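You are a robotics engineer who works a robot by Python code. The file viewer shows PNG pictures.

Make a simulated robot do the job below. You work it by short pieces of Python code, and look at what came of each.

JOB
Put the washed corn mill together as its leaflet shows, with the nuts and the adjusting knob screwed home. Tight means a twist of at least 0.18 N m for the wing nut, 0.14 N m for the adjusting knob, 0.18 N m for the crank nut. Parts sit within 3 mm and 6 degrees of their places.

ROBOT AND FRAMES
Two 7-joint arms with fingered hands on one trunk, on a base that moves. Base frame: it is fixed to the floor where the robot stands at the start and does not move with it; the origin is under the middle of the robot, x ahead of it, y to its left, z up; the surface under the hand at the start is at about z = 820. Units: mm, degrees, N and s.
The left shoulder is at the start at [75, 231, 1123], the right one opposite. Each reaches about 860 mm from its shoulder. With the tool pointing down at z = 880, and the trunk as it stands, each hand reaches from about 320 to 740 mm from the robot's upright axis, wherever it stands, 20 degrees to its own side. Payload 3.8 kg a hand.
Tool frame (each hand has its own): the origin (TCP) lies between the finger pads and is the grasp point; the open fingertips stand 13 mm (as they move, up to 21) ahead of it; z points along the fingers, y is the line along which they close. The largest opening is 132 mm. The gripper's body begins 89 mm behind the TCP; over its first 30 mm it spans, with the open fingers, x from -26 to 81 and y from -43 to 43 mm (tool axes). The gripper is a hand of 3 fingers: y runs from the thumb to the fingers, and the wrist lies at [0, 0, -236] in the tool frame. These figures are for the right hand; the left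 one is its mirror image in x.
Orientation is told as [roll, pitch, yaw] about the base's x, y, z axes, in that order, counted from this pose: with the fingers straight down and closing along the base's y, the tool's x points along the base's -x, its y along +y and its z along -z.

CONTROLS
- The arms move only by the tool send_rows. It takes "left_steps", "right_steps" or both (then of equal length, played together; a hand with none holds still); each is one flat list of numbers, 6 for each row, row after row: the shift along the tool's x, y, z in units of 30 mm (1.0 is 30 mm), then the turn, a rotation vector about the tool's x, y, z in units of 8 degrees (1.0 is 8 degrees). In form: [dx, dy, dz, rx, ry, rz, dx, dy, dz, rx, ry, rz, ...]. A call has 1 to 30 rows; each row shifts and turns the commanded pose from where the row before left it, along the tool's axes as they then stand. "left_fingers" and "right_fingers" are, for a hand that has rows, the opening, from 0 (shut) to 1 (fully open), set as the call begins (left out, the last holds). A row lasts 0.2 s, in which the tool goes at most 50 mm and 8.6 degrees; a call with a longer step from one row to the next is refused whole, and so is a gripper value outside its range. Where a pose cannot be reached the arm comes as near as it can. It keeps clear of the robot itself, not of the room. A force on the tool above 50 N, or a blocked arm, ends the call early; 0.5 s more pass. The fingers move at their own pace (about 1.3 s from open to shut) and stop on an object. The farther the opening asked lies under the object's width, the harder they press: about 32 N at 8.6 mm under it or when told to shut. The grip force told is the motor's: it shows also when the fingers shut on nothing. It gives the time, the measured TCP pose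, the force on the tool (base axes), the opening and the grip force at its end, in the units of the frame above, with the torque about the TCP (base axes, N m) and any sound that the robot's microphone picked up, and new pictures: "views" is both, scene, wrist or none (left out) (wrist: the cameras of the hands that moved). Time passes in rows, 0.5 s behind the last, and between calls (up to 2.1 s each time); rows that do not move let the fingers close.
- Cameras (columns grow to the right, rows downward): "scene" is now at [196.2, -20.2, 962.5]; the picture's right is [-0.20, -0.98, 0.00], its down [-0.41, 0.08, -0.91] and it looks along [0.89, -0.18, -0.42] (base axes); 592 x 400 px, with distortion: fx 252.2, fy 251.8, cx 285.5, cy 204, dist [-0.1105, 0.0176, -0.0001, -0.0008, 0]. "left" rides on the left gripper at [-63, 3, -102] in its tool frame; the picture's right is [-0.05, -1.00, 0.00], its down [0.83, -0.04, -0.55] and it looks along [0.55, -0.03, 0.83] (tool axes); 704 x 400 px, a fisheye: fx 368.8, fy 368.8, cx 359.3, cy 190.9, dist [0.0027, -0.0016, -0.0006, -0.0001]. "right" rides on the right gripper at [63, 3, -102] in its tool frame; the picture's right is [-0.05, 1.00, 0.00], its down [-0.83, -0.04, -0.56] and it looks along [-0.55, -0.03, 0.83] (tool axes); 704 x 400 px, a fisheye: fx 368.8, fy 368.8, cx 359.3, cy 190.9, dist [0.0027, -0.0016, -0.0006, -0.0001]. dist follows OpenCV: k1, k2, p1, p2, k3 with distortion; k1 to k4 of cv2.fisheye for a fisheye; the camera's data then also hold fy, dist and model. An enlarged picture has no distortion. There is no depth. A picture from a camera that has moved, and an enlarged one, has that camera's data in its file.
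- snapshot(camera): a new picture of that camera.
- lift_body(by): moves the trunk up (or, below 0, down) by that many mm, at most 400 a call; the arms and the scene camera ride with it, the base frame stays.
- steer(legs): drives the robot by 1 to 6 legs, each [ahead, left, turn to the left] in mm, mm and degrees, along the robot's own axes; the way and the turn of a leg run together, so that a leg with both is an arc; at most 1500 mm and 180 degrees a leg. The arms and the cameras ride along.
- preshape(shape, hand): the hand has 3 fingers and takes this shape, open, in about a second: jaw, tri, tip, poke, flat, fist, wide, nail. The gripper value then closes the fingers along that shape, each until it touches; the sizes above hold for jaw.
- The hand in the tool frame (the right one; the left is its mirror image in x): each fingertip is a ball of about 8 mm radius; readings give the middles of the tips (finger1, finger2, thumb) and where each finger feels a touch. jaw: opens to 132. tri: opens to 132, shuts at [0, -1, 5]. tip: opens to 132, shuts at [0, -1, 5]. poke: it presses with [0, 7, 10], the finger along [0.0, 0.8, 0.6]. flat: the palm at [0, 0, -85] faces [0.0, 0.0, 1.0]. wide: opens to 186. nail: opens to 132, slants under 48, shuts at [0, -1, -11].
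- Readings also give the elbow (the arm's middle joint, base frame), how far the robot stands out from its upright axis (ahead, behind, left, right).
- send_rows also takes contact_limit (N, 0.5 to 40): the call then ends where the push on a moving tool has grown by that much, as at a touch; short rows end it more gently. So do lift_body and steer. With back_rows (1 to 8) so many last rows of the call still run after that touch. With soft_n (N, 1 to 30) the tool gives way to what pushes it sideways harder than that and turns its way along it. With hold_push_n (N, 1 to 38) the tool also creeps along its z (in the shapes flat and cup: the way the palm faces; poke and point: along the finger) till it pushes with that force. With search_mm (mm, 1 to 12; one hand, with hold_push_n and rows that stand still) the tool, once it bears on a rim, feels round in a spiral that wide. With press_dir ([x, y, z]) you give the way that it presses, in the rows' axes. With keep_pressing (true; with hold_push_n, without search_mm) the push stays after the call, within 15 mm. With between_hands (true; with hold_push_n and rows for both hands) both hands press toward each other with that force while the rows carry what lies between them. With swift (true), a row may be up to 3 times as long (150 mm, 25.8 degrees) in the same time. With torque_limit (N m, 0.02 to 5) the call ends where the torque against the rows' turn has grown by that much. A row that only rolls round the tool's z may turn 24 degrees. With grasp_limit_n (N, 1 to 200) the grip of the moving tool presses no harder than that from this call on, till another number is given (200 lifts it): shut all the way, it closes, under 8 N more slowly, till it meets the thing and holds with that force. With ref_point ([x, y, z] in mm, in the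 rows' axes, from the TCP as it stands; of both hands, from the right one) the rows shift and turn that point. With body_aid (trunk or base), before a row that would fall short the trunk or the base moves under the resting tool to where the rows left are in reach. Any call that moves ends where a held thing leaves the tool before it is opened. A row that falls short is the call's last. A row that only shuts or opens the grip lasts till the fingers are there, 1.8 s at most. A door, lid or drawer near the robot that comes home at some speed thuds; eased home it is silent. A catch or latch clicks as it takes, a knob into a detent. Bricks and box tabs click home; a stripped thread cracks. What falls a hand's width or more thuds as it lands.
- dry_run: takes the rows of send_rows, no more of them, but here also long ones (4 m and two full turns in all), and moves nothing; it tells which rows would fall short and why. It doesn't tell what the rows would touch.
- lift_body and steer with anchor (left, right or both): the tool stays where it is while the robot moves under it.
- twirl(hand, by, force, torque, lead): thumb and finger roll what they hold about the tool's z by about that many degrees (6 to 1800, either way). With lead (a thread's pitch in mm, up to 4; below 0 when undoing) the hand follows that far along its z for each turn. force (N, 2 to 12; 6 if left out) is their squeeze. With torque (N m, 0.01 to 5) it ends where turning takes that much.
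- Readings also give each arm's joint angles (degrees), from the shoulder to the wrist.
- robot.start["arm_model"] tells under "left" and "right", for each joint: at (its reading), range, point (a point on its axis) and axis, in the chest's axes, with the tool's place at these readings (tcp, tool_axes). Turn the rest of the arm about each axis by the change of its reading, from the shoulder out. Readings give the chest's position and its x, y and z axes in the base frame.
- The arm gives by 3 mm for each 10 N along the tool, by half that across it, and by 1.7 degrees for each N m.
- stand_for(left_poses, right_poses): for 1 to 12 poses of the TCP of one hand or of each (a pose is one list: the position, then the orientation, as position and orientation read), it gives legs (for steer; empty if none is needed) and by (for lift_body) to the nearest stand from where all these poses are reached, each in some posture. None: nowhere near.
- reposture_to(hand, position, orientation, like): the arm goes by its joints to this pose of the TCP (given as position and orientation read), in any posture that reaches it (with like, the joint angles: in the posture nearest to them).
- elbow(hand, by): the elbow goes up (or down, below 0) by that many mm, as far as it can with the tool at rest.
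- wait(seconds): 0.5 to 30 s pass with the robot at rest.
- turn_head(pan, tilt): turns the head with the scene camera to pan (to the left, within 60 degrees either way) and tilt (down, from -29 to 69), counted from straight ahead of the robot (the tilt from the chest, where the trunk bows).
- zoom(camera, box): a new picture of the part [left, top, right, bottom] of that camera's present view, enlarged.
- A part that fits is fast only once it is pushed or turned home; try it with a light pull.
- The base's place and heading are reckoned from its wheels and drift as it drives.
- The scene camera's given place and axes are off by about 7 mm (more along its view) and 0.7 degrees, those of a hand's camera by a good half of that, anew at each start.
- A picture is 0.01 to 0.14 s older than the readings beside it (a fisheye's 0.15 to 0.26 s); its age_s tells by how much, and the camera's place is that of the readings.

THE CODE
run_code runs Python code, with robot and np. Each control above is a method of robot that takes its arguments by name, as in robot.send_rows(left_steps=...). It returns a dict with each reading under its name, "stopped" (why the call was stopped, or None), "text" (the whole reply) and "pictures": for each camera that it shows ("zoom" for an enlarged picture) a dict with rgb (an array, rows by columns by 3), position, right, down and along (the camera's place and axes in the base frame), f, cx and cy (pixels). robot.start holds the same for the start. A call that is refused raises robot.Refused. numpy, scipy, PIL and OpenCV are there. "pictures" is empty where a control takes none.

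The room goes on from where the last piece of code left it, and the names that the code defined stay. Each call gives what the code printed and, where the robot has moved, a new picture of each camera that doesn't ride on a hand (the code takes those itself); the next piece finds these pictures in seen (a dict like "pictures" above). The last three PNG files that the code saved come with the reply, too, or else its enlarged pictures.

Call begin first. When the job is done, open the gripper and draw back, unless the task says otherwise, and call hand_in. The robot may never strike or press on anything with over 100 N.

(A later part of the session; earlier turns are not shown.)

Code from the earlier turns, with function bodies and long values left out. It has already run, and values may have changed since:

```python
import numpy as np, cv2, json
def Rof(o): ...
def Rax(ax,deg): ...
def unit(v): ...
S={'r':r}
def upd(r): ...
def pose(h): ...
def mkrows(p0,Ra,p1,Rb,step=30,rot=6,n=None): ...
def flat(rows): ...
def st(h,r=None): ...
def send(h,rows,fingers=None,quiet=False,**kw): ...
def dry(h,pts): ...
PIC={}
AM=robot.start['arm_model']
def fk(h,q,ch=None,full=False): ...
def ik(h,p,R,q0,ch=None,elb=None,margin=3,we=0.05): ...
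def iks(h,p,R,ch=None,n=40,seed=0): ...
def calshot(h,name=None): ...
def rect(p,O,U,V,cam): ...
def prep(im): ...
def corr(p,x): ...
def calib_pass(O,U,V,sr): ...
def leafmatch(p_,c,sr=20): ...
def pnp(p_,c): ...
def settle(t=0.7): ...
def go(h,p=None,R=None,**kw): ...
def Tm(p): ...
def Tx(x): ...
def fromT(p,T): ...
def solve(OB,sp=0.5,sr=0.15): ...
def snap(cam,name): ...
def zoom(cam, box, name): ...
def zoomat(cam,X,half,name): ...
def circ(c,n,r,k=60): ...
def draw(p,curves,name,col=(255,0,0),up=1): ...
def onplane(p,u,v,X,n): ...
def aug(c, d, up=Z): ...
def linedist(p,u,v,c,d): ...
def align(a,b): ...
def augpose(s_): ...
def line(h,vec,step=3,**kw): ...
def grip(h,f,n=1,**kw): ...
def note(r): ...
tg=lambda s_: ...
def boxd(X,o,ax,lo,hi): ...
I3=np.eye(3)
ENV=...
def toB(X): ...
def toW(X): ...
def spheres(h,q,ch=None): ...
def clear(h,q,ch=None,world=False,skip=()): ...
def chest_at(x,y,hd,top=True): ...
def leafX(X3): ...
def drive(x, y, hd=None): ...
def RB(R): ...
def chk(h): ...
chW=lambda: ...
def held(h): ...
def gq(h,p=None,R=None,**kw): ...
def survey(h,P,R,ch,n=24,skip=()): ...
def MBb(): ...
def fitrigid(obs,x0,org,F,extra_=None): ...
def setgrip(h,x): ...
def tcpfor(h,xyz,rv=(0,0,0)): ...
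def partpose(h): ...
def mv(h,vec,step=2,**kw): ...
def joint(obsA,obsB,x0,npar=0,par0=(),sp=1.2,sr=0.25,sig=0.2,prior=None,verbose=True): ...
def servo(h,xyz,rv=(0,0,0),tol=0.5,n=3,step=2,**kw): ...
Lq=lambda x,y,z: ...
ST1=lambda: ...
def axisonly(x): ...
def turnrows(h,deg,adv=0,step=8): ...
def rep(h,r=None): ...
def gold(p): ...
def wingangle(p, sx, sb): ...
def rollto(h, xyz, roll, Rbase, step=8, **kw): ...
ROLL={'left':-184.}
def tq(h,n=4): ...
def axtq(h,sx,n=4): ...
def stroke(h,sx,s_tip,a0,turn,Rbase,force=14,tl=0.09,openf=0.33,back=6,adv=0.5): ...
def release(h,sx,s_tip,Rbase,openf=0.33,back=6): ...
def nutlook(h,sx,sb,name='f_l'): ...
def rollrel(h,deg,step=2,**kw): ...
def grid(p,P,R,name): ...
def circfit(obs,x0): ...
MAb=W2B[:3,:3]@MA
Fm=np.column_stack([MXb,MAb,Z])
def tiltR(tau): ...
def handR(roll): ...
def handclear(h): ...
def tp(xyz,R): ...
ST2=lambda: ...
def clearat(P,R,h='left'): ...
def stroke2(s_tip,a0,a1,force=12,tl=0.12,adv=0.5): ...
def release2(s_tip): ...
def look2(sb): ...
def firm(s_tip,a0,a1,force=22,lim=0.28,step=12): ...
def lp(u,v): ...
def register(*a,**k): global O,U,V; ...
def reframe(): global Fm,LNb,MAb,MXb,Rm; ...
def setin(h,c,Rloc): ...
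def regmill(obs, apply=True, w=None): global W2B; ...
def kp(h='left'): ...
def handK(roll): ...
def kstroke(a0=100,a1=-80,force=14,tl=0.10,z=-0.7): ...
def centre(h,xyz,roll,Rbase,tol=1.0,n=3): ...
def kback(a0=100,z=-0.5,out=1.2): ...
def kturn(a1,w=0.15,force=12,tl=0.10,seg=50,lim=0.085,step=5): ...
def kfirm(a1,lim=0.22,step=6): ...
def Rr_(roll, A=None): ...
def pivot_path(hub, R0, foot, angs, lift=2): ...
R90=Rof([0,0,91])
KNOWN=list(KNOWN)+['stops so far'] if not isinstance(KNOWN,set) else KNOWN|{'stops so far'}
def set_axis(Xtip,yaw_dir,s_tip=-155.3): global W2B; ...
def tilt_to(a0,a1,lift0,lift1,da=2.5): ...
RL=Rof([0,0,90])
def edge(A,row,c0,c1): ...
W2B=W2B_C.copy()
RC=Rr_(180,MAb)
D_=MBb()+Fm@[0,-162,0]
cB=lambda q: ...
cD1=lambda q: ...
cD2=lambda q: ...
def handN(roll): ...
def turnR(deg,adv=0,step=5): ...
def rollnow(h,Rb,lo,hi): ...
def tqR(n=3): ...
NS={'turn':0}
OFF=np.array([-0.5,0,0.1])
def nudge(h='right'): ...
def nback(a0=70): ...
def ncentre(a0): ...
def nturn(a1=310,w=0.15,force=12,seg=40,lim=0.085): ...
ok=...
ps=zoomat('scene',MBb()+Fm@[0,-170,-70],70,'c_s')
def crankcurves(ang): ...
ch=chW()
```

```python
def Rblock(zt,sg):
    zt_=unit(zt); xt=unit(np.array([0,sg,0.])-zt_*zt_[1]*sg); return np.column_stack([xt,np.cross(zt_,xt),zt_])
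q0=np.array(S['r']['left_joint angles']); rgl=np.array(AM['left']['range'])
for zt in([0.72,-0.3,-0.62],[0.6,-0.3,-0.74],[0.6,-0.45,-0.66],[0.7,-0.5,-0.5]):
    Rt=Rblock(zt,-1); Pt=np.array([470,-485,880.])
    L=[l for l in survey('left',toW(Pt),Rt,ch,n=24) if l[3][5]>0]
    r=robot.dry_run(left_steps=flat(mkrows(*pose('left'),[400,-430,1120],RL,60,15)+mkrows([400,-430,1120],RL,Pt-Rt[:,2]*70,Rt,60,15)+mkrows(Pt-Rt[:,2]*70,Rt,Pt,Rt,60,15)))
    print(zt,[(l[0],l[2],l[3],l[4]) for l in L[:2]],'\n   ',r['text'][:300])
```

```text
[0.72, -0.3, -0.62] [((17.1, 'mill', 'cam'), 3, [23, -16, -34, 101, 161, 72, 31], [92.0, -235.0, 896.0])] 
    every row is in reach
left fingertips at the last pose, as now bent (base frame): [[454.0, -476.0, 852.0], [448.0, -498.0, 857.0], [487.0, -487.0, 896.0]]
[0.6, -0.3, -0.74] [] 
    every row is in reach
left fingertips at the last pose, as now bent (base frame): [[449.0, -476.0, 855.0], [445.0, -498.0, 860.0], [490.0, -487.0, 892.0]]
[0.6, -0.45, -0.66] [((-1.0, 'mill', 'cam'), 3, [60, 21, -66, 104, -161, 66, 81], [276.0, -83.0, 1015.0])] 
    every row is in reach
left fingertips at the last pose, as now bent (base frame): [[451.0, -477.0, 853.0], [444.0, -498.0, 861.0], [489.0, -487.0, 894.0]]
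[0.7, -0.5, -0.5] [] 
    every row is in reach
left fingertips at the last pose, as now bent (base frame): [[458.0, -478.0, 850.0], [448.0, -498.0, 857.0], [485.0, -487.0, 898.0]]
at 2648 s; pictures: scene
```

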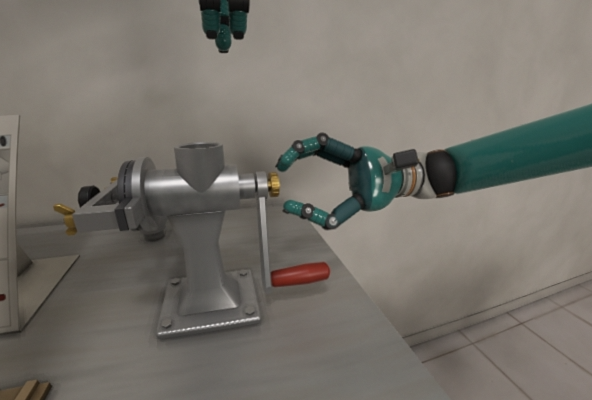

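```python
RBk=Rblock([0.82,-0.3,-0.48],-1); zt=RBk[:,2]
def handle_at(ang,s=-188): return MBb()+Fm@(Rax([0,1,0],ang)@np.array([0,s,-125.]))
Hn=handle_at(13); Ppre=Hn-zt*(28+50); print(Hn,Ppre)
r=dry('left',[([400,-430,1120],RL),([370,-450,1010],Rblock([0.5,-0.2,-0.84],-1)),(Ppre,RBk),(handle_at(0)-zt*28,RBk)])
grip('left',0.03,grasp_limit_n=10)
gq('left',[400,-430,1120],RL,step=15); chk('left')
gq('left',[370,-450,1010],Rblock([0.5,-0.2,-0.84],-1),step=12,rot=4); chk('left')
```

```text
[ 459.97 -484.38  867.6 ] [ 395.78 -460.89  905.18]
left hand would fall short: row 6, 7, 8, 9 (row 6: the arm would meet the robot's body; short by 6.0 mm and 2.0 degrees; another posture of the arm reaches the last pose; with body_aid the robot looks for a place from which the rows are in reach)
left fingertips at the last pose, as now bent (base frame): [[453.0, -467.0, 848.0], [447.0, -490.0, 852.0], [478.0, -478.0, 898.0]]
  q [126.5, 29.3, -91.2, 81.8, -55.7, 83.0, 72.8] elbow [292.8, -153.5, 1374.6] clear (168.1, 'mill', 'cam')
  q [132.6, 27.4, -106.3, 121.9, -109.0, 52.3, 128.3] elbow [278.5, -169.7, 1397.2] clear (110.5, 'mill', 'cam')
at 2657 s; pictures: scene
```

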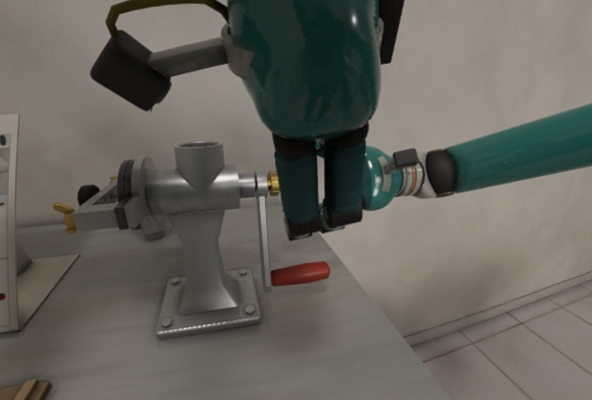

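```python
for z_ in([0.82,-0.3,-0.48],[0.72,-0.3,-0.62],[0.62,-0.3,-0.72],[0.7,-0.45,-0.55],[0.5,-0.25,-0.83]):
    Rt=Rblock(z_,-1); zz=Rt[:,2]; Pc=Hn-np.array([24,0,-3])-zz*4.7
    r=robot.dry_run(left_steps=flat(mkrows(*pose('left'),Pc-[35,0,-25],Rt,20,6)+mkrows(Pc-[35,0,-25],Rt,Pc,Rt,20,6)+mkrows(Pc,Rt,Pc+[32,0,-3],Rt,20,6)))
    print(z_,Pc,r['text'].split('\n')[0][:260])
```

```text
[0.82, -0.3, -0.48] [ 432.1  -482.96  872.87] left hand would fall short: row 4, 5, 6, 7 (row 4: the arm would meet the robot's body; short by 16.0 mm and 4.0 degrees; another posture of the arm reaches the last pose; with body_aid the robot looks for a place from which the rows are in reach)
[0.72, -0.3, -0.62] [ 432.57 -482.96  873.53] every row is in reach
[0.62, -0.3, -0.72] [ 433.05 -482.96  874.  ] every row is in reach
[0.7, -0.45, -0.55] [ 432.67 -482.26  873.2 ] left hand would fall short: row 4, 5, 6, 7 (row 4: the arm would meet the robot's body; short by 3.0 mm and 1.0 degrees; another posture of the arm reaches the last pose; with body_aid the robot looks for a place from which the rows are in reach)
[0.5, -0.25, -0.83] [ 433.62 -483.2   874.5 ] every row is in reach
at 2657 s; pictures: scene
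```

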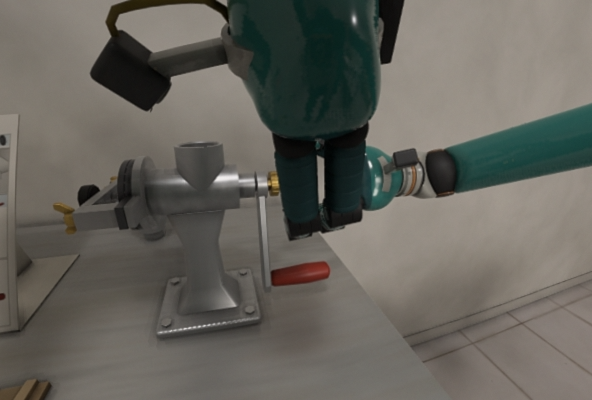

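```python
r=rollto('right',OFF+[0,NS['s']-20,0],185,handN,step=8); settle(0.7); print(kp('right'))
RBk=Rblock([0.70,-0.28,-0.66],-1)
Pc=np.array([Hn[0]-31,-486,869.])
gq('left',Pc-[35,0,-25],RBk,step=10,rot=3); chk('left')
gq('left',Pc-[10,0,0],RBk,step=5,contact_limit=4); chk('left'); st('left')
snap('left','l1'); pr=snap('right','r1'); pz=zoomat('right',MBb()+Fm@[0,-150,-60],150,'r2'); draw(pz,crankcurves(13),'r2')
```

```text
[   0.39 -159.75   -0.47   -0.04    0.01]
  q [116.0, 8.0, -116.7, 113.6, -146.5, 67.3, 151.4] elbow [314.0, -245.8, 1274.4] clear (93.4, 'mill', 'cam')
  q [113.2, 7.5, -119.5, 108.1, -148.7, 63.1, 149.8] elbow [317.4, -241.4, 1256.0] clear (68.6, 'mill', 'cam')
left p [417.9, -485.0, 869.3] o [-47.7, 10.9, 78.0] F [-0.4, -0.1, -0.6] T [0.01, -0.01, -0.05] w 3.8 g 0.1 | stop: None
at 2669 s; pictures: scene, l1.png, r1.png, r2.png
```

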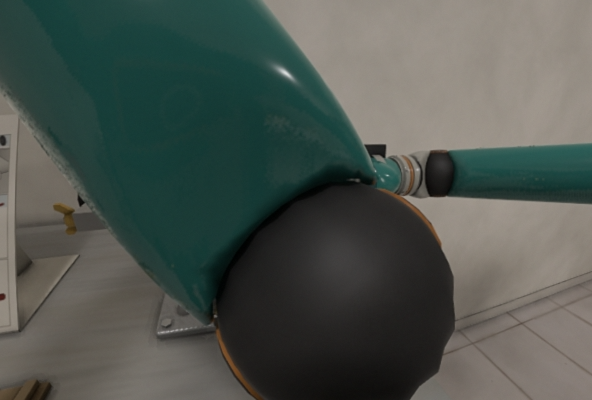

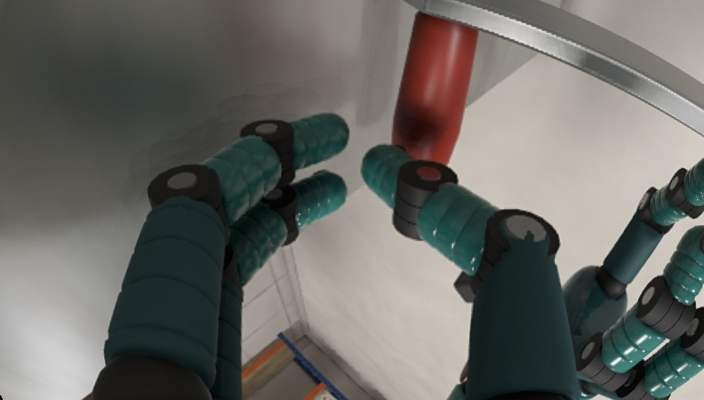

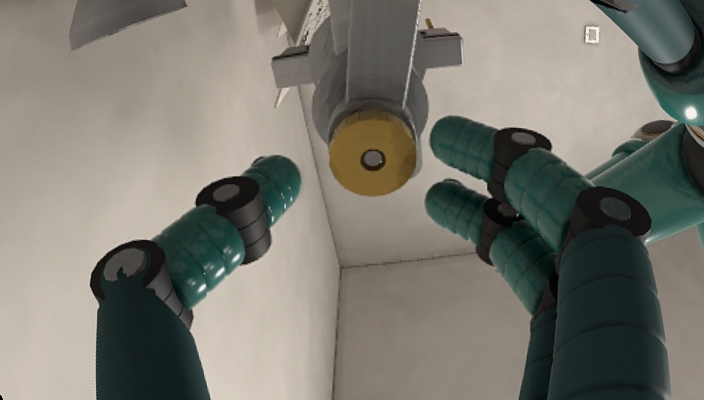

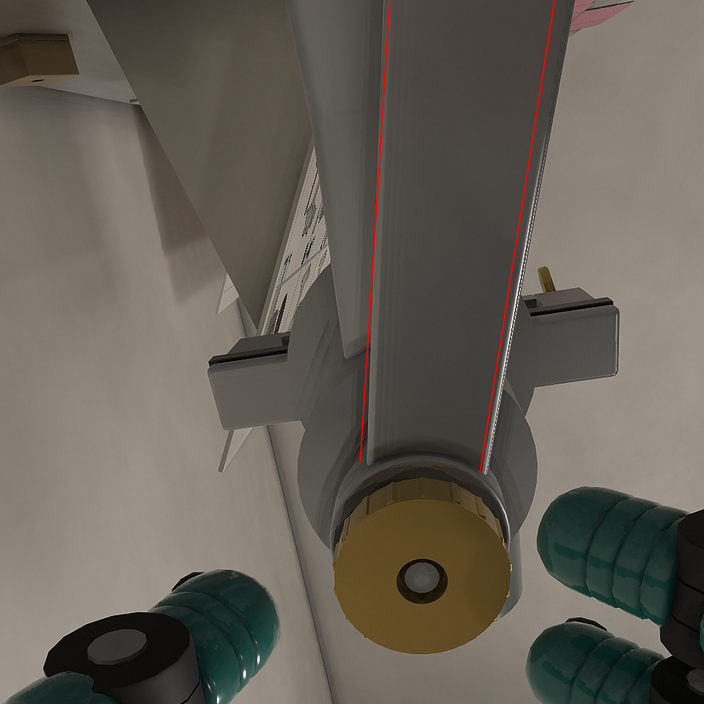

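```python
def crankang(name='r2',show=0):
    pz=zoomat('right',MBb()+Fm@[0,-150,-60],150,name); g=cv2.GaussianBlur(cv2.cvtColor(np.asarray(pz['rgb']).astype(np.uint8),cv2.COLOR_RGB2GRAY).astype(np.float32),(0,0),1.0)
    draw(pz,crankcurves(show)+[MBb()+(np.array([[0,-137,-17],[0,-137,-125]])@Rax([0,1,0],show).T)@Fm.T],name); return pz
def ang_from(pz,pl_,pr_):
    X=[Fm.T@(onplane(pz,u,v,MBb()+Fm@[0,-137,0],MAb)-MBb()) for u,v in(pl_,pr_)]; m=(X[0]+X[1])/2; return np.degrees(np.arctan2(-(m[0]-OFF[0]),-m[2])),np.linalg.norm(X[0]-X[1])
print(ang_from(PIC['r2'],(384,3),(568,8)))
line('left',[33,0,-2],step=1.5,contact_limit=5); settle(); held('left')
pz=crankang(); snap('left','l1')
```

```text
(np.float64(13.149374401303312), np.float64(24.76950880073022))
   >> left_touch: [-, -, [-4.9, -13.1, 14.1]]
left p [449.6, -485.7, 867.3] o [-47.7, 11.0, 78.0] F [-1.1, 0.4, 0.4] T [0.02, 0.02, -0.04] w 3.8 g 0.1 | stop: None
   held [449.6, -485.6, 867.3] [-0.45, 0.21, -0.11] 3.8 0.0 [None, None, [-4.9, -12.6, 13.9]]
at 2674 s; pictures: scene, r2.png, l1.png
```

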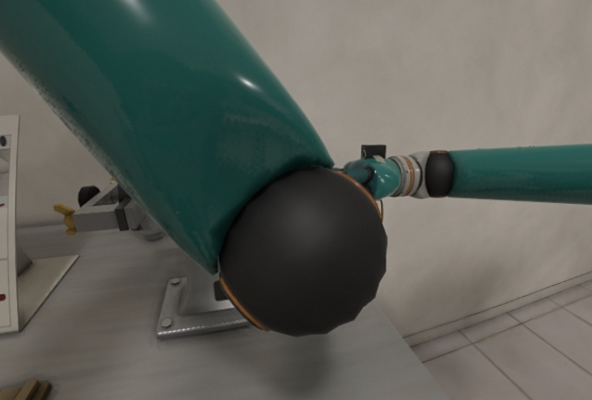

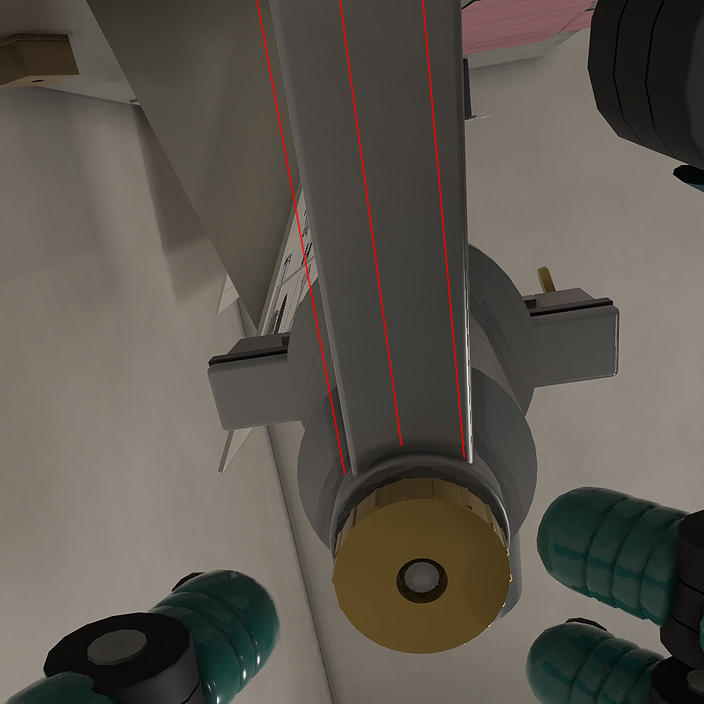

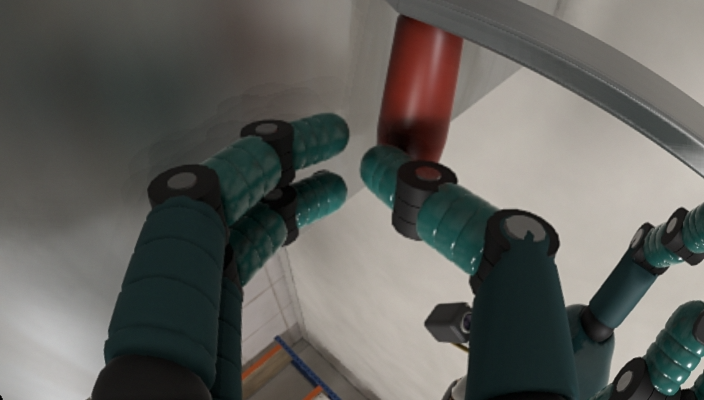

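```python
print(ang_from(PIC['r2'],(272,3),(459,3)))
line('left',[5.5,0,0],step=1.5); settle(); held('left')
NS['s']=-141.9; ncentre(170); print('free',tqR(4)); FL0=tq('left',4)[0]
grip('right',0.11,grasp_limit_n=22); settle(0.7)
def nfirm(a1,lim=0.27,step=6):
    h='right'
    while ROLL[h]<a1-2:
        b0=ROLL[h]; r=send(h,turnR(step,step/360,3),quiet=True); ROLL[h]+=step; NS['turn']+=step; NS['s']+=step/360; t,F_=tqR(3)
        print('  ',round(NS['turn']),'roll',ROLL[h],kp(h)[:3],'tq',round(t,3),'F',F_,'w',S['r']['right_gripper_width'],[q[1] for q in S['r']['right_fingertips']],'L',S['r']['left_mean force'],S['r']['left_position'][0])
        for l in r['text'].split('\n'):
            if not any(l.split(':')[0]==x for x in KNOWN) and '_touch' not in l and 'mean force' not in l and 'joints allow' not in l: print('   >>',l)
        if t>lim or np.abs(F_).max()>9: return True
    return False
done=nfirm(235); print(done); pz=crankang(); snap('left','l1')
```

```text
(np.float64(2.1330892410576014), np.float64(25.110645352677043))
   >> left_touch: [-, -, [-4.8, -13.0, 13.9]]
left p [455.7, -486.4, 864.9] o [-47.7, 10.9, 78.0] F [-0.8, 0.2, -0.8] T [-0.03, -0.01, -0.01] w 4.3 g 0.1 | stop: None
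   held [455.6, -486.3, 864.9] [-0.46, -0.08, -0.08] 3.2 0.0 [None, None, [-5.1, -13.5, 14.4]]
 centred [  -0.51 -143.15   -0.27    0.37   -0.21]
free (-0.0025766984701728023, array([ 0.16,  0.13, -0.04]))
   >> right_touch: [[8.4, 13.8, 4.3], [-7.3, 15.5, 9.8], [1.9, -13.2, 3.4]]
   1605 roll 176.0 [  -1.18 -143.36    0.49] tq 0.116 F [ 1.2   2.12 -0.18] w 23.8 [17.9, 17.0, -19.4] L [-1.18, -0.03, 0.08] 455.4
   1611 roll 182.0 [  -1.25 -143.35    0.47] tq 0.062 F [ 1.3   1.91 -0.15] w 23.9 [17.9, 17.0, -19.4] L [-0.64, 0.32, -0.25] 455.7
   1617 roll 188.0 [  -1.32 -143.36    0.53] tq 0.072 F [1.39 2.3  0.1 ] w 23.9 [17.9, 17.0, -19.4] L [-0.64, -0.12, -0.37] 455.7
   1623 roll 194.0 [  -1.22 -143.36    0.67] tq 0.19 F [ 0.41  1.18 -0.07] w 23.9 [17.9, 17.0, -19.4] L [-1.39, 0.34, 0.37] 455.3
   1629 roll 200.0 [  -1.19 -143.35    0.61] tq 0.226 F [ 0.97  0.01 -0.01] w 23.9 [17.9, 17.0, -19.4] L [-1.84, 0.37, -0.14] 455.9
   1635 roll 206.0 [  -1.24 -143.36    0.65] tq 0.209 F [1.75 0.11 0.66] w 23.9 [17.9, 17.0, -19.4] L [-1.59, 0.51, 0.51] 455.9
   1641 roll 212.0 [  -2.66 -143.66    0.59] tq 0.253 F [1.16 0.22 0.12] w 24.3 [17.9, 17.6, -19.4] L [-1.99, 0.28, 0.18] 455.9
   1647 roll 218.0 [  -1.47 -143.36   -0.55] tq 0.007 F [-2.43  0.05  0.1 ] w 23.0 [17.1, 17.6, -19.4] L [0.43, -0.27, -0.33] 455.6
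   1653 roll 224.0 [  -1.82 -143.45   -0.8 ] tq 0.085 F [-3.69  0.58  0.01] w 22.7 [14.5, 18.5, -19.4] L [-0.78, -0.12, 0.15] 454.8
   1659 roll 230.0 [  -3.12 -142.76   -1.63] tq 0.164 F [-4.25  0.19 -0.2 ] w 22.4 [13.3, 18.5, -19.4] L [-1.75, 0.3, -0.74] 454.4
   1665 roll 236.0 [  -2.96 -142.87   -1.62] tq 0.178 F [-4.71  0.59 -0.09] w 22.4 [13.3, 20.8, -18.0] L [-1.55, 0.25, -0.13] 454.4
False
at 2709 s; pictures: scene, r2.png, l1.png
```

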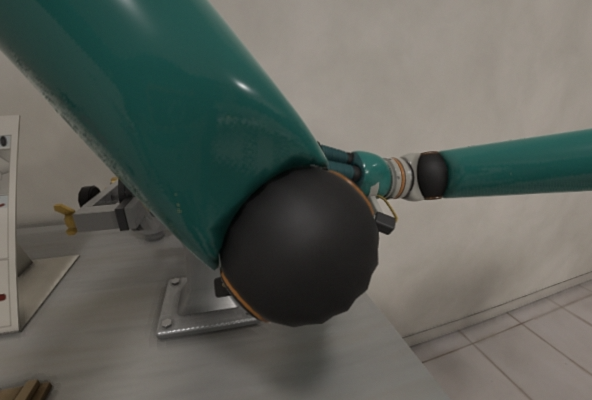

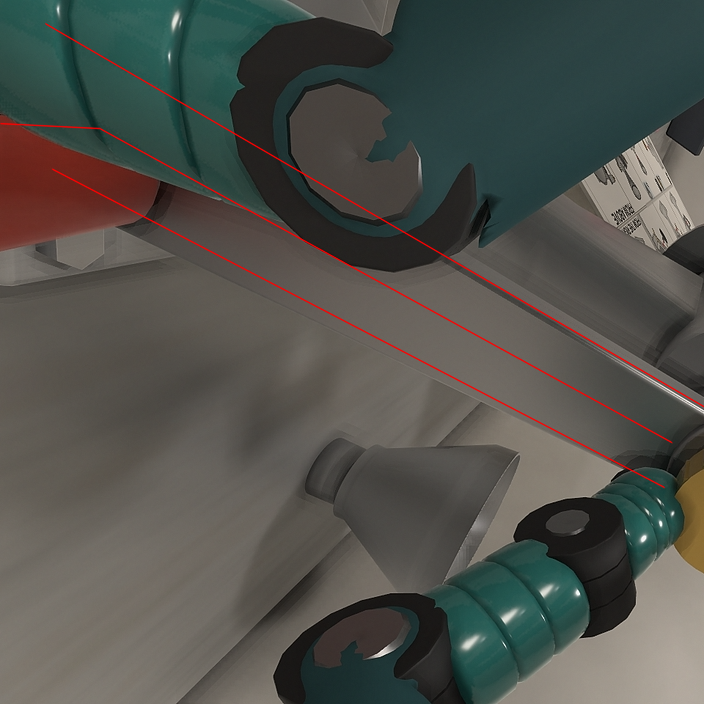

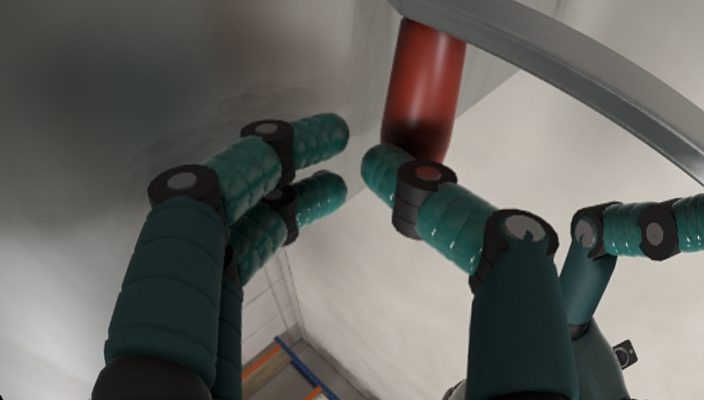

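```python
h='right'; grip(h,0.30); settle(0.7); nudge(); print(kp(h),S['r']['left_mean force'])
r=send(h,[[0,0,-0.1,0,0,0]]*2,quiet=True); settle(0.5)
r=rollto(h,OFF+[0,NS['s']-7,0],165,handN,step=8); settle(0.5)
NS['s']=-142.2; ncentre(165); print('free',tqR(4))
def nutpic(name):
    return zoom('right',[270,75,470,275],name)
nutpic('n1')
grip(h,0.09,grasp_limit_n=32); settle(1); nutpic('n2')
```

```text
>> right_touch: [-, -, [2.1, -25.1, 4.9]]
[  -0.83 -144.75    6.17    0.07   -0.17] [-0.22, 0.15, 0.06]
 centred [   0.78 -142.54    1.76    0.16   -0.03]
free (0.010048339456353668, array([-0.03, -0.  , -0.02]))
   >> left_touch: [-, -, [-5.3, -12.7, 13.8]]
   >> right_touch: [[8.3, 15.0, 8.2], [-8.0, 14.5, 9.4], [2.4, -12.6, 3.1]]
at 2726 s; pictures: scene, n1.png, n2.png
```

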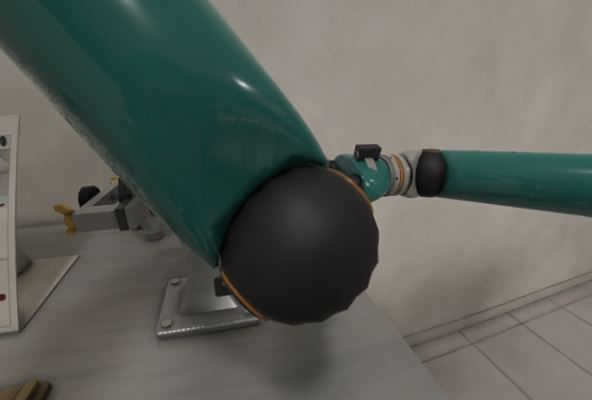

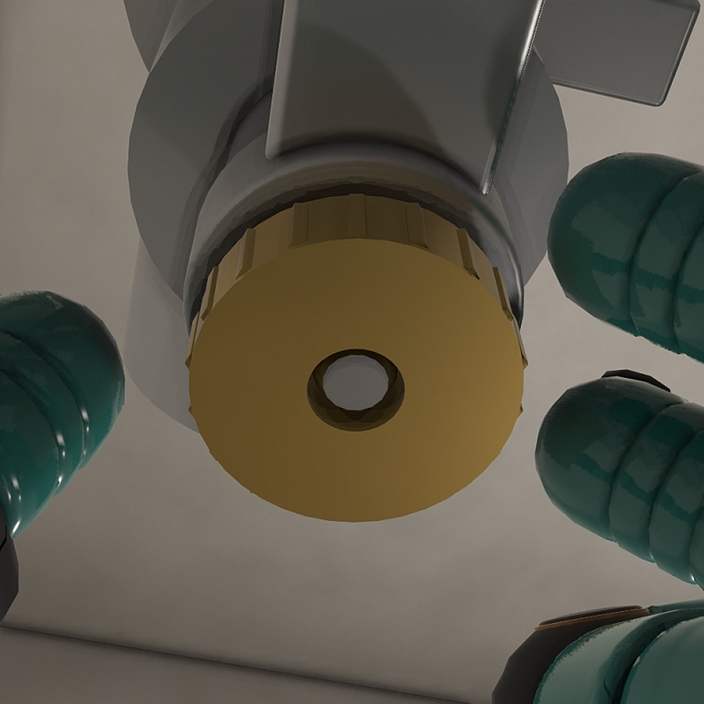

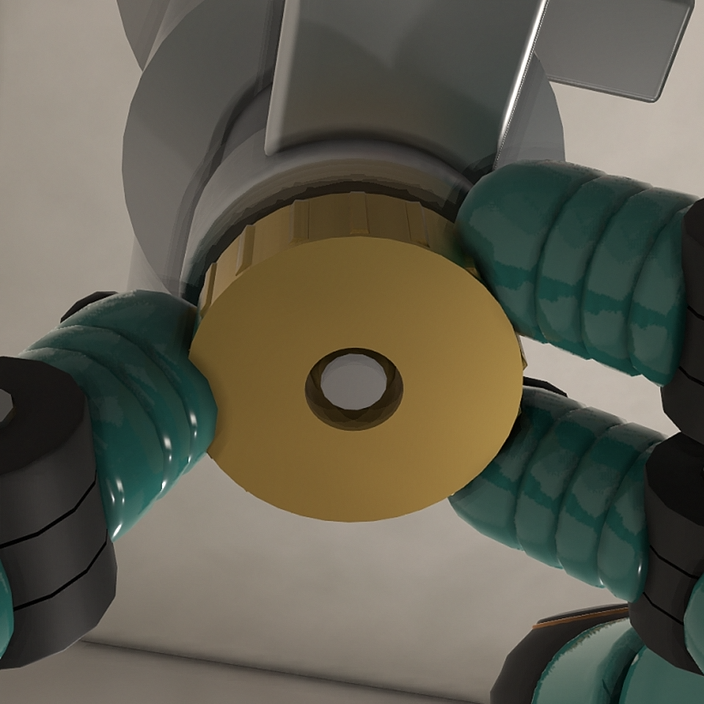

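```python
grip(h,0.28); settle(0.7); nudge(); NS['s']=-144.3; ncentre(165); print('free',tqR(4))
grip(h,0.09,grasp_limit_n=32); settle(1); held(h); nutpic('n1')
def nfirm(a1,lim=0.27,step=4):
    h='right'
    while ROLL[h]<a1-1:
        r=send(h,turnR(step,step/360,2),quiet=True); ROLL[h]+=step; t,F_=tqR(3)
        print('  roll',ROLL[h],kp(h)[:3],'tq',round(t,3),'F',F_,'tips',[q[1] for q in S['r']['right_fingertips']],'tz',[q and q[2] for q in S['r']['right_touch']],'L',S['r']['left_mean force'][0])
        for l in r['text'].split('\n'):
            if not any(l.split(':')[0]==x for x in KNOWN) and '_touch' not in l and 'mean force' not in l and 'joints allow' not in l: print('   >>',l)
        if t>lim or np.abs(F_).max()>9: return True
    return False
done=nfirm(185); nutpic('n2')
if not done: done=nfirm(205); nutpic('n3')
print(done)
```

```text
centred [  -0.8  -144.26   -0.87   -0.21   -0.23]
free (-0.025124015388872788, array([-0.01,  0.03, -0.18]))
   >> left_touch: [-, -, [-5.0, -13.4, 13.4]]
   >> right_touch: [[10.4, 12.8, 3.8], [-9.2, 13.0, 3.7], [0.7, -13.5, 2.9]]
   held [488.2, -453.3, 991.3] [1.68, 1.79, 1.73] 23.8 32.1 [[9.9, 12.6, 4.1], [-8.8, 12.4, 3.6], [0.2, -12.4, 3.1]]
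  roll 169.5 [  -0.99 -144.26    0.57] tq 0.148 F [1.86 2.1  1.08] tips [18.3, 18.6, -19.3] tz [4.3, 3.8, 3.2] L -0.91
  roll 173.5 [  -1.41 -143.86   -0.67] tq 0.017 F [-0.15  1.82  0.05] tips [16.6, 17.5, -19.4] tz [4.2, 6.0, 2.5] L 0.21
  roll 177.5 [  -1.41 -143.86   -0.62] tq 0.09 F [ 0.26  2.81 -0.12] tips [16.0, 19.1, -17.7] tz [4.3, 5.6, 2.9] L 0.19
  roll 181.5 [  -1.94 -143.77   -0.75] tq 0.167 F [-0.31  2.54 -0.62] tips [15.0, 19.1, -17.7] tz [4.0, 5.3, 2.3] L -1.47
  roll 185.5 [  -2.23 -143.66   -1.14] tq 0.203 F [-0.2   2.6  -0.04] tips [13.7, 19.1, -17.7] tz [4.6, 4.6, 3.3] L -1.04
  roll 189.5 [  -2.49 -143.67   -0.92] tq 0.251 F [ 0.21  2.48 -0.54] tips [13.7, 19.3, -17.7] tz [4.3, 4.5, 2.7] L -1.26
  roll 193.5 [  -1.37 -144.06   -1.96] tq 0.244 F [0.3  2.51 0.04] tips [13.7, 19.3, -17.7] tz [3.9, 4.0, 2.9] L -1.32
  roll 197.5 [  -2.39 -144.17   -0.25] tq 0.144 F [-0.06  2.41 -0.06] tips [15.0, 17.6, -17.7] tz [4.2, 3.9, 3.0] L -1.23
  roll 201.5 [  -2.34 -144.26   -0.32] tq 0.234 F [0.98 2.62 0.26] tips [15.0, 17.4, -17.7] tz [4.2, 3.1, 2.9] L -1.6
  roll 205.5 [  -2.47 -144.27   -0.18] tq 0.281 F [ 0.67  2.87 -0.25] tips [15.0, 17.4, -17.7] tz [3.7, 3.3, 2.3] L -2.15
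True
at 2759 s; pictures: scene, n1.png, n2.png, n3.png
```

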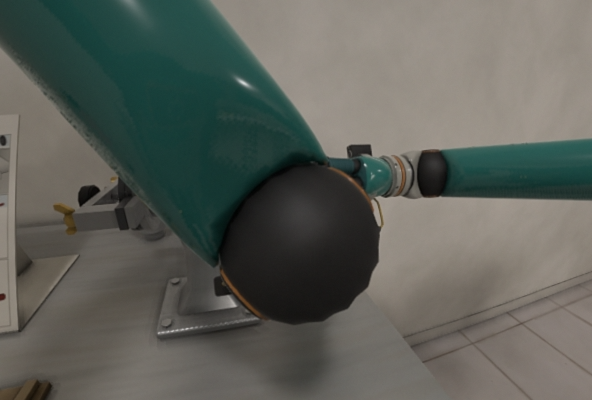

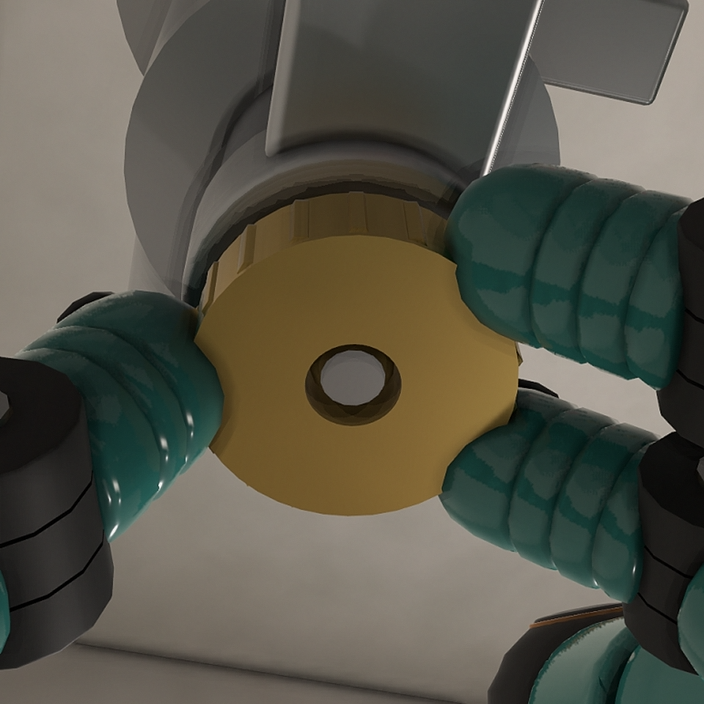

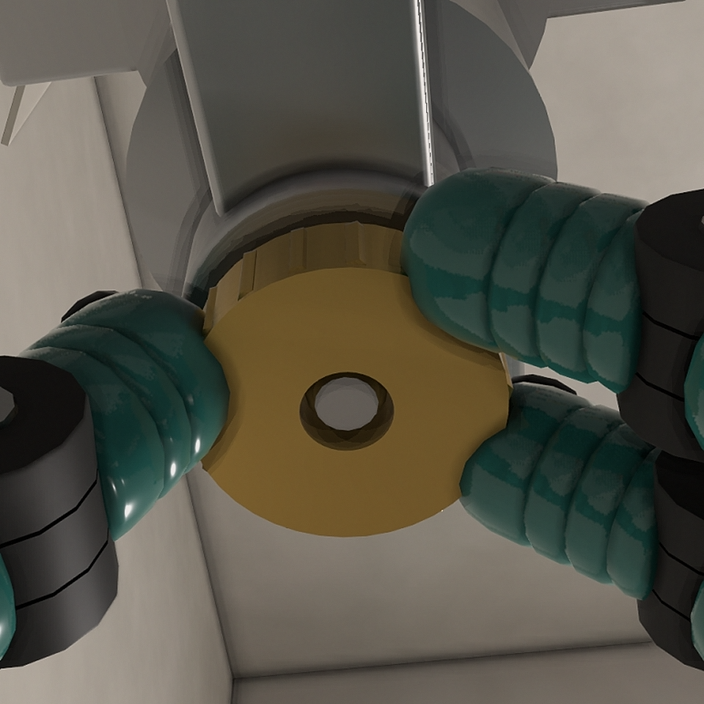

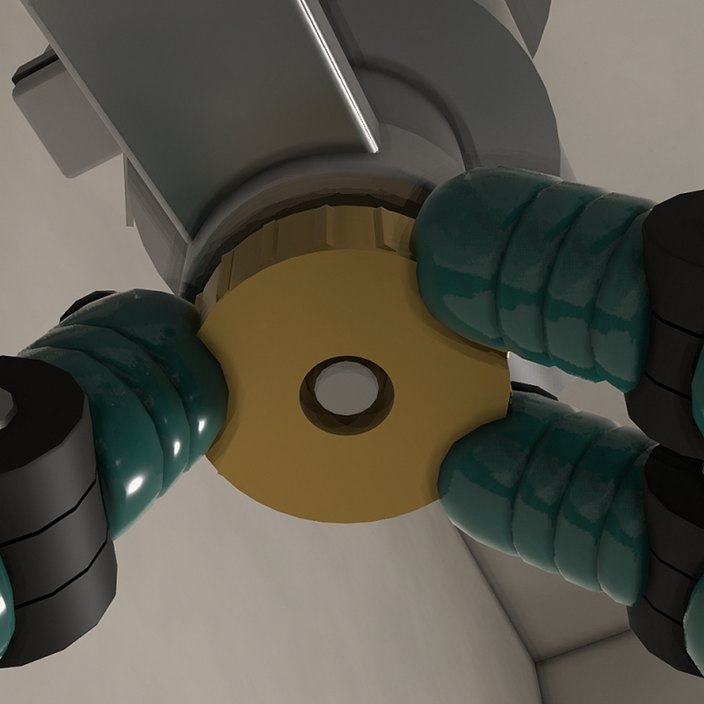

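```python
print(KNOWN); print('hold',tqR(4),tq('left',4)[0])
r=send(h,turnR(-3,0,1.5),quiet=True); ROLL[h]-=3; print(tqR(2))
grip(h,0.33); settle(0.7); nudge(); print(kp(h))
r=send(h,[[0,0,-0.15,0,0,0]]*5,quiet=True); settle(0.5)
r=rollto(h,OFF+[0,-175,0],180,handN,step=8); settle(0.7)
line('left',[-30,0,12],step=4); settle()
pz=crankang('r2'); nutpic('n1')
gq('left',[370,-450,1010],Rblock([0.5,-0.2,-0.84],-1),step=12,rot=4); chk('left')
gq('left',[400,-430,1120],RL,step=15,rot=4); gq('left',[485,-440,1110],RL,step=12); chk('left')
zoomat('left',D_+MAb*12,60,'i_l'); zoomat('scene',D_+MAb*12,28,'i_s')
```

```text
['left_position', 'left_orientation', 'left_force', 'left_ft_torque', 'left_gripper_width', 'left_grip_force', 'left_shape', 'left_fingertips', 'left_joint angles', 'left_elbow', 'right_position', 'right_orientation', 'right_force', 'right_ft_torque', 'right_gripper_width', 'right_grip_force', 'right_shape', 'right_fingertips', 'right_joint angles', 'right_elbow', 'clock', 'trunk travel left (down, up)', 'robot x, y, heading', 'stands out', 'chest position', 'chest axes', 'head pan, tilt', 'stops so far']
hold (0.2707088250541219, array([0.84, 2.58, 0.04])) [-1.89  0.14 -0.17]
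(0.13081456063768643, array([ 0.72,  2.58, -0.33]))
[  -1.02 -145.67    0.07   -0.58   -0.19]
left p [426.1, -486.2, 878.7] o [-47.8, 10.9, 78.0] F [-0.3, -0.2, -0.7] T [-0.02, -0.01, -0.04] w 3.1 g 0.0 | stop: None
  q [133.4, 27.0, -107.9, 120.6, -108.0, 50.2, 127.6] elbow [270.9, -174.1, 1399.2] clear (107.6, 'mill', 'cam')
  q [123.7, 19.0, -96.0, 55.2, -54.7, 87.4, 56.1] elbow [300.4, -204.8, 1343.0] clear (152.4, 'mill', 'cam')
at 2785 s; pictures: scene, n1.png, i_l.png, i_s.png
```

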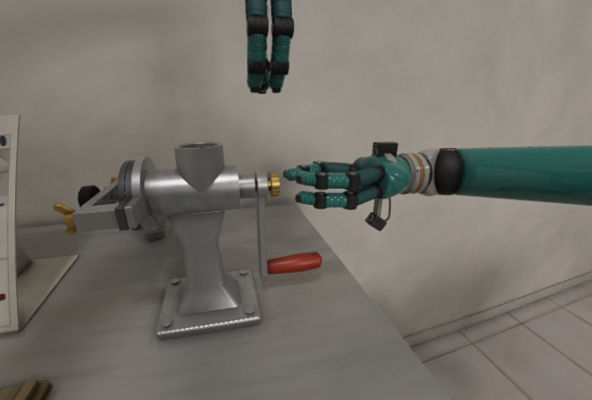

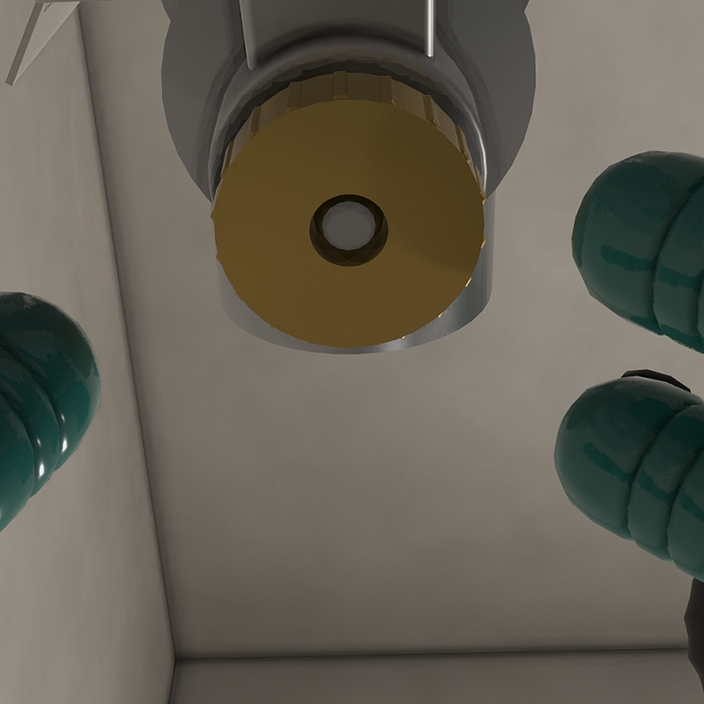

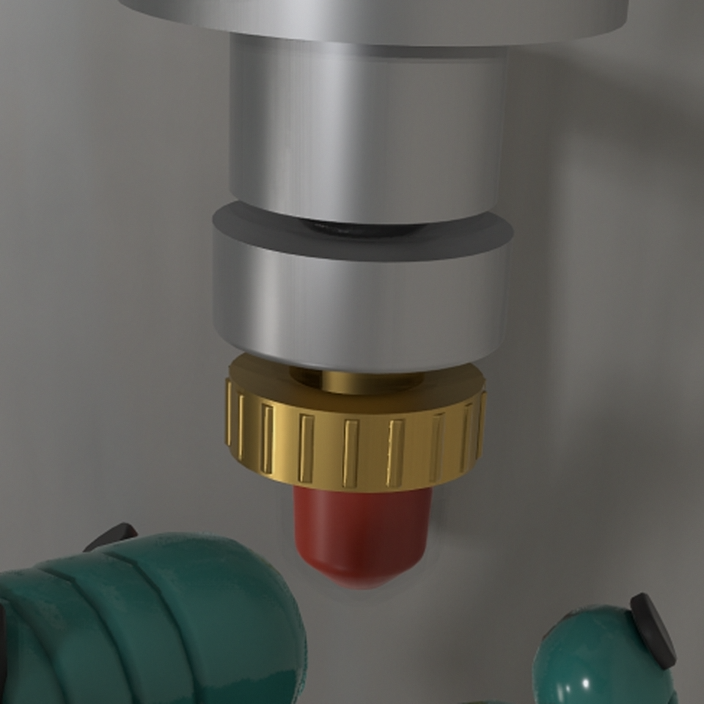

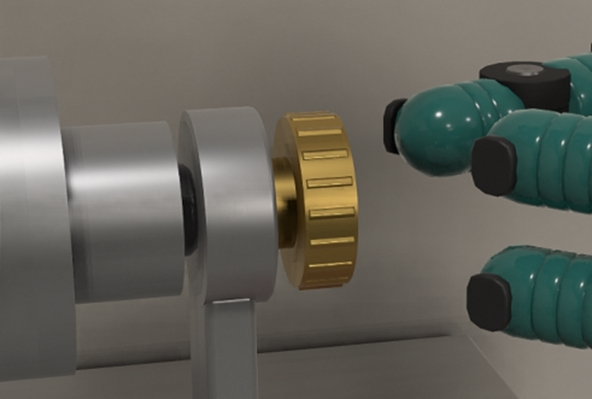

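View /workdir/runs/start0/r2.png

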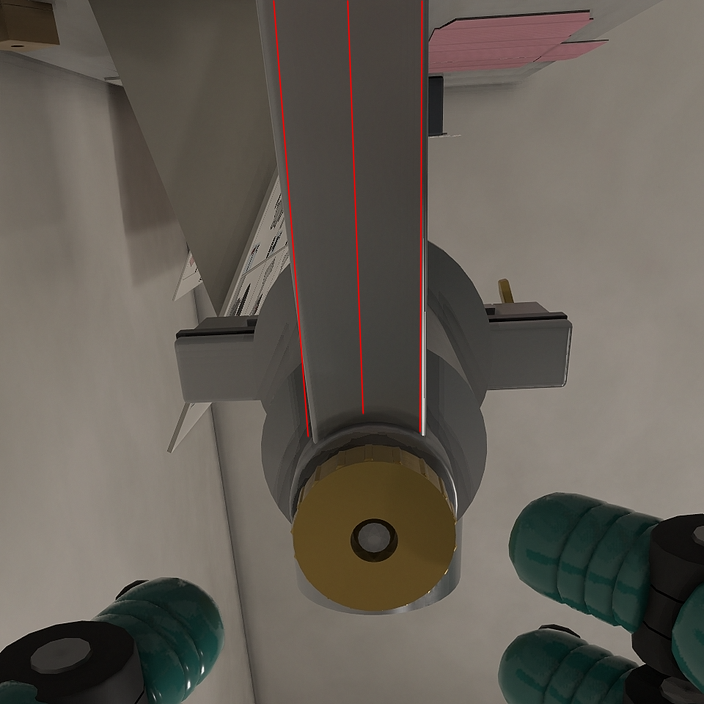

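```python
gq('left',[450,-330,1170],Rof([0,0,90]),step=15); gq('left',[380,-140,1170],Rof([0,0,135]),step=20); chk('left')
gq('right',[480,-530,1000],RC,step=10); gq('right',[470,-545,1070],RC,step=12); chk('right')
gq('right',[440,-560,1130],Rax([1,0,0],-45)@RC,step=12,rot=5); chk('right')
gq('right',[410,-580,1180],R90,step=12,rot=5); chk('right')
ENV['mill']=(np.zeros(3),I3,[440,-460,820],[528,-296,1043]); ENV['crank']=(np.zeros(3),I3,[460,-530,845],[510,-420,885])
for stand in[(85,-150,32),(80,-120,25)]:
    ch=chest_at(*stand)
    for P_ in([716,-230,905],[716,-230,1150],[483,-359.5,1110],[483,-359.5,1160]):
        for yaw in(0,90):
            L=survey('right',np.array(P_,float),Rof([0,0,yaw]),ch,n=14,skip=('table','hopper')); L=[l for l in L if l[3][5]>0]; print(stand,P_,yaw,[(l[0],l[2],l[3]) for l in L[:1]])
```

```text
q [135.8, 75.8, -106.6, 107.4, -54.6, 87.8, 94.9] elbow [169.8, 73.5, 1401.4] clear (272.0, 'bridge', 'wrist')
  q [46.7, 67.3, -44.6, 84.7, -10.5, 65.8, -6.7] elbow [188.8, -873.5, 1105.5] clear (178.5, 'mill', 'cam')
  q [78.9, 82.5, -57.1, 99.4, -43.8, 71.2, 33.7] elbow [185.7, -882.6, 1246.9] clear (235.9, 'mill', 'wrist')
  q [108.0, 70.1, -68.2, 100.8, -65.6, 104.8, 58.3] elbow [243.1, -810.8, 1328.7] clear (264.7, 'mill', 'wrist')
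(85, -150, 32) [716, -230, 905] 0 [((61.0, 'bridge', 'cam'), 7, [114, 67, -140, 83, -52, 51, 135])]
(85, -150, 32) [716, -230, 905] 90 [((50.1, 'leaf', 'fore'), 13, [83, -4, 87, 84, 111, 101, -28])]
(85, -150, 32) [716, -230, 1150] 0 [((92.1, 'wall', 'fore'), 24, [129, 76, -118, 74, -58, 90, 137])]
(85, -150, 32) [716, -230, 1150] 90 [((92.1, 'wall', 'fore'), 23, [127, 77, -114, 74, -60, 91, 47])]
(85, -150, 32) [483, -359.5, 1110] 0 [((152.8, 'mill', 'cam'), 8, [120, 123, -89, 135, -63, 100, 160])]
(85, -150, 32) [483, -359.5, 1110] 90 [((151.0, 'mill', 'cam'), 11, [-38, 99, 72, 129, -63, 104, 73])]
(85, -150, 32) [483, -359.5, 1160] 0 [((200.1, 'mill', 'upper'), 8, [115, 120, -76, 130, -56, 107, 161])]
(85, -150, 32) [483, -359.5, 1160] 90 [((199.6, 'mill', 'upper'), 7, [119, 120, -79, 130, -57, 107, 71])]
(80, -120, 25) [716, -230, 905] 0 [((61.1, 'bridge', 'cam'), 9, [112, 59, -138, 75, -47, 53, 128])]
(80, -120, 25) [716, -230, 905] 90 [((56.3, 'leaf', 'fore'), 13, [82, -5, 83, 76, 114, 101, -25])]
(80, -120, 25) [716, -230, 1150] 0 [((92.0, 'wall', 'fore'), 25, [127, 67, -119, 65, -54, 89, 129])]
(80, -120, 25) [716, -230, 1150] 90 [((92.1, 'wall', 'fore'), 20, [130, 65, -127, 65, -49, 87, 36])]
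(80, -120, 25) [483, -359.5, 1110] 0 [((152.8, 'mill', 'cam'), 14, [132, 116, -104, 130, -66, 99, 153])]
(80, -120, 25) [483, -359.5, 1110] 90 [((151.0, 'mill', 'cam'), 14, [-34, 105, 64, 123, -64, 100, 64])]
(80, -120, 25) [483, -359.5, 1160] 0 [((202.4, 'mill', 'cam'), 9, [120, 114, -84, 124, -60, 105, 154])]
(80, -120, 25) [483, -359.5, 1160] 90 [((201.0, 'mill', 'cam'), 8, [-43, 108, 80, 117, -60, 106, 64])]
at 2802 s; pictures: scene
```

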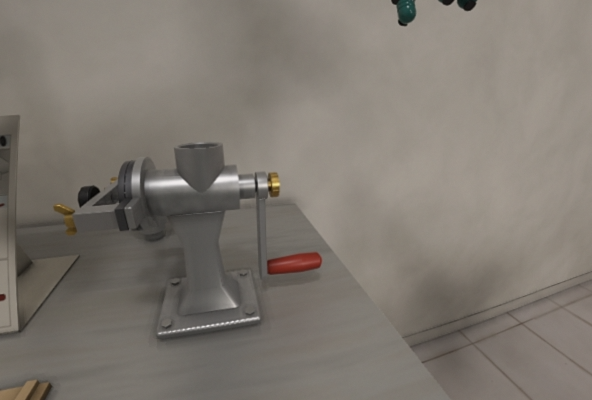

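```python
r=upd(robot.turn_head(pan=0,tilt=25))
drive(-10,-140,25); t=toB([85,-140,0]); drive(t[0],t[1])
r=upd(robot.turn_head(pan=-5,tilt=15)); settle(); W2B[2,3]=0; register(); reframe(); print(toW(list(S['r']['robot x, y, heading'][:2])+[0]))
r=upd(robot.turn_head(pan=-35,tilt=20)); settle()
H0=toB([716,-230,919]); zoomat('scene',H0-[0,0,50],42,'h_s')
r=dry('right',[([H0[0]-40,H0[1],1150],R90),([H0[0],H0[1],1020],R90),([H0[0],H0[1],900],R90)])
gq('right',[H0[0]-40,H0[1],1150],R90,step=15); chk('right')
gq('right',[H0[0],H0[1]-20,1030],R90,step=12); chk('right')
snap('right','r1'); zoomat('right',H0-[0,0,20],170,'h1')
```

```text
at [-1.1, -136.6, 24.7] None
at [82.6, -142.0, 24.5] None
register [ 4.03 -1.81  0.22  1.49] n 132 med 0.05
[  72.48 -128.11    0.  ]
every row is in reach
right fingertips at the last pose, as now bent (base frame): [[698.0, -239.0, 895.0], [698.0, -215.0, 896.0], [759.0, -226.0, 897.0]]
  q [103.7, 68.7, -72.9, 73.9, -76.1, 105.0, 53.3] elbow [493.1, -441.1, 1308.0] clear (138.4, 'wall', 'fore')
  q [90.3, 66.7, -75.4, 70.6, -80.9, 92.1, 46.8] elbow [508.7, -450.2, 1251.1] clear (92.3, 'wall', 'fore')
at 2821 s; pictures: scene, h_s.png, r1.png, h1.png
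```

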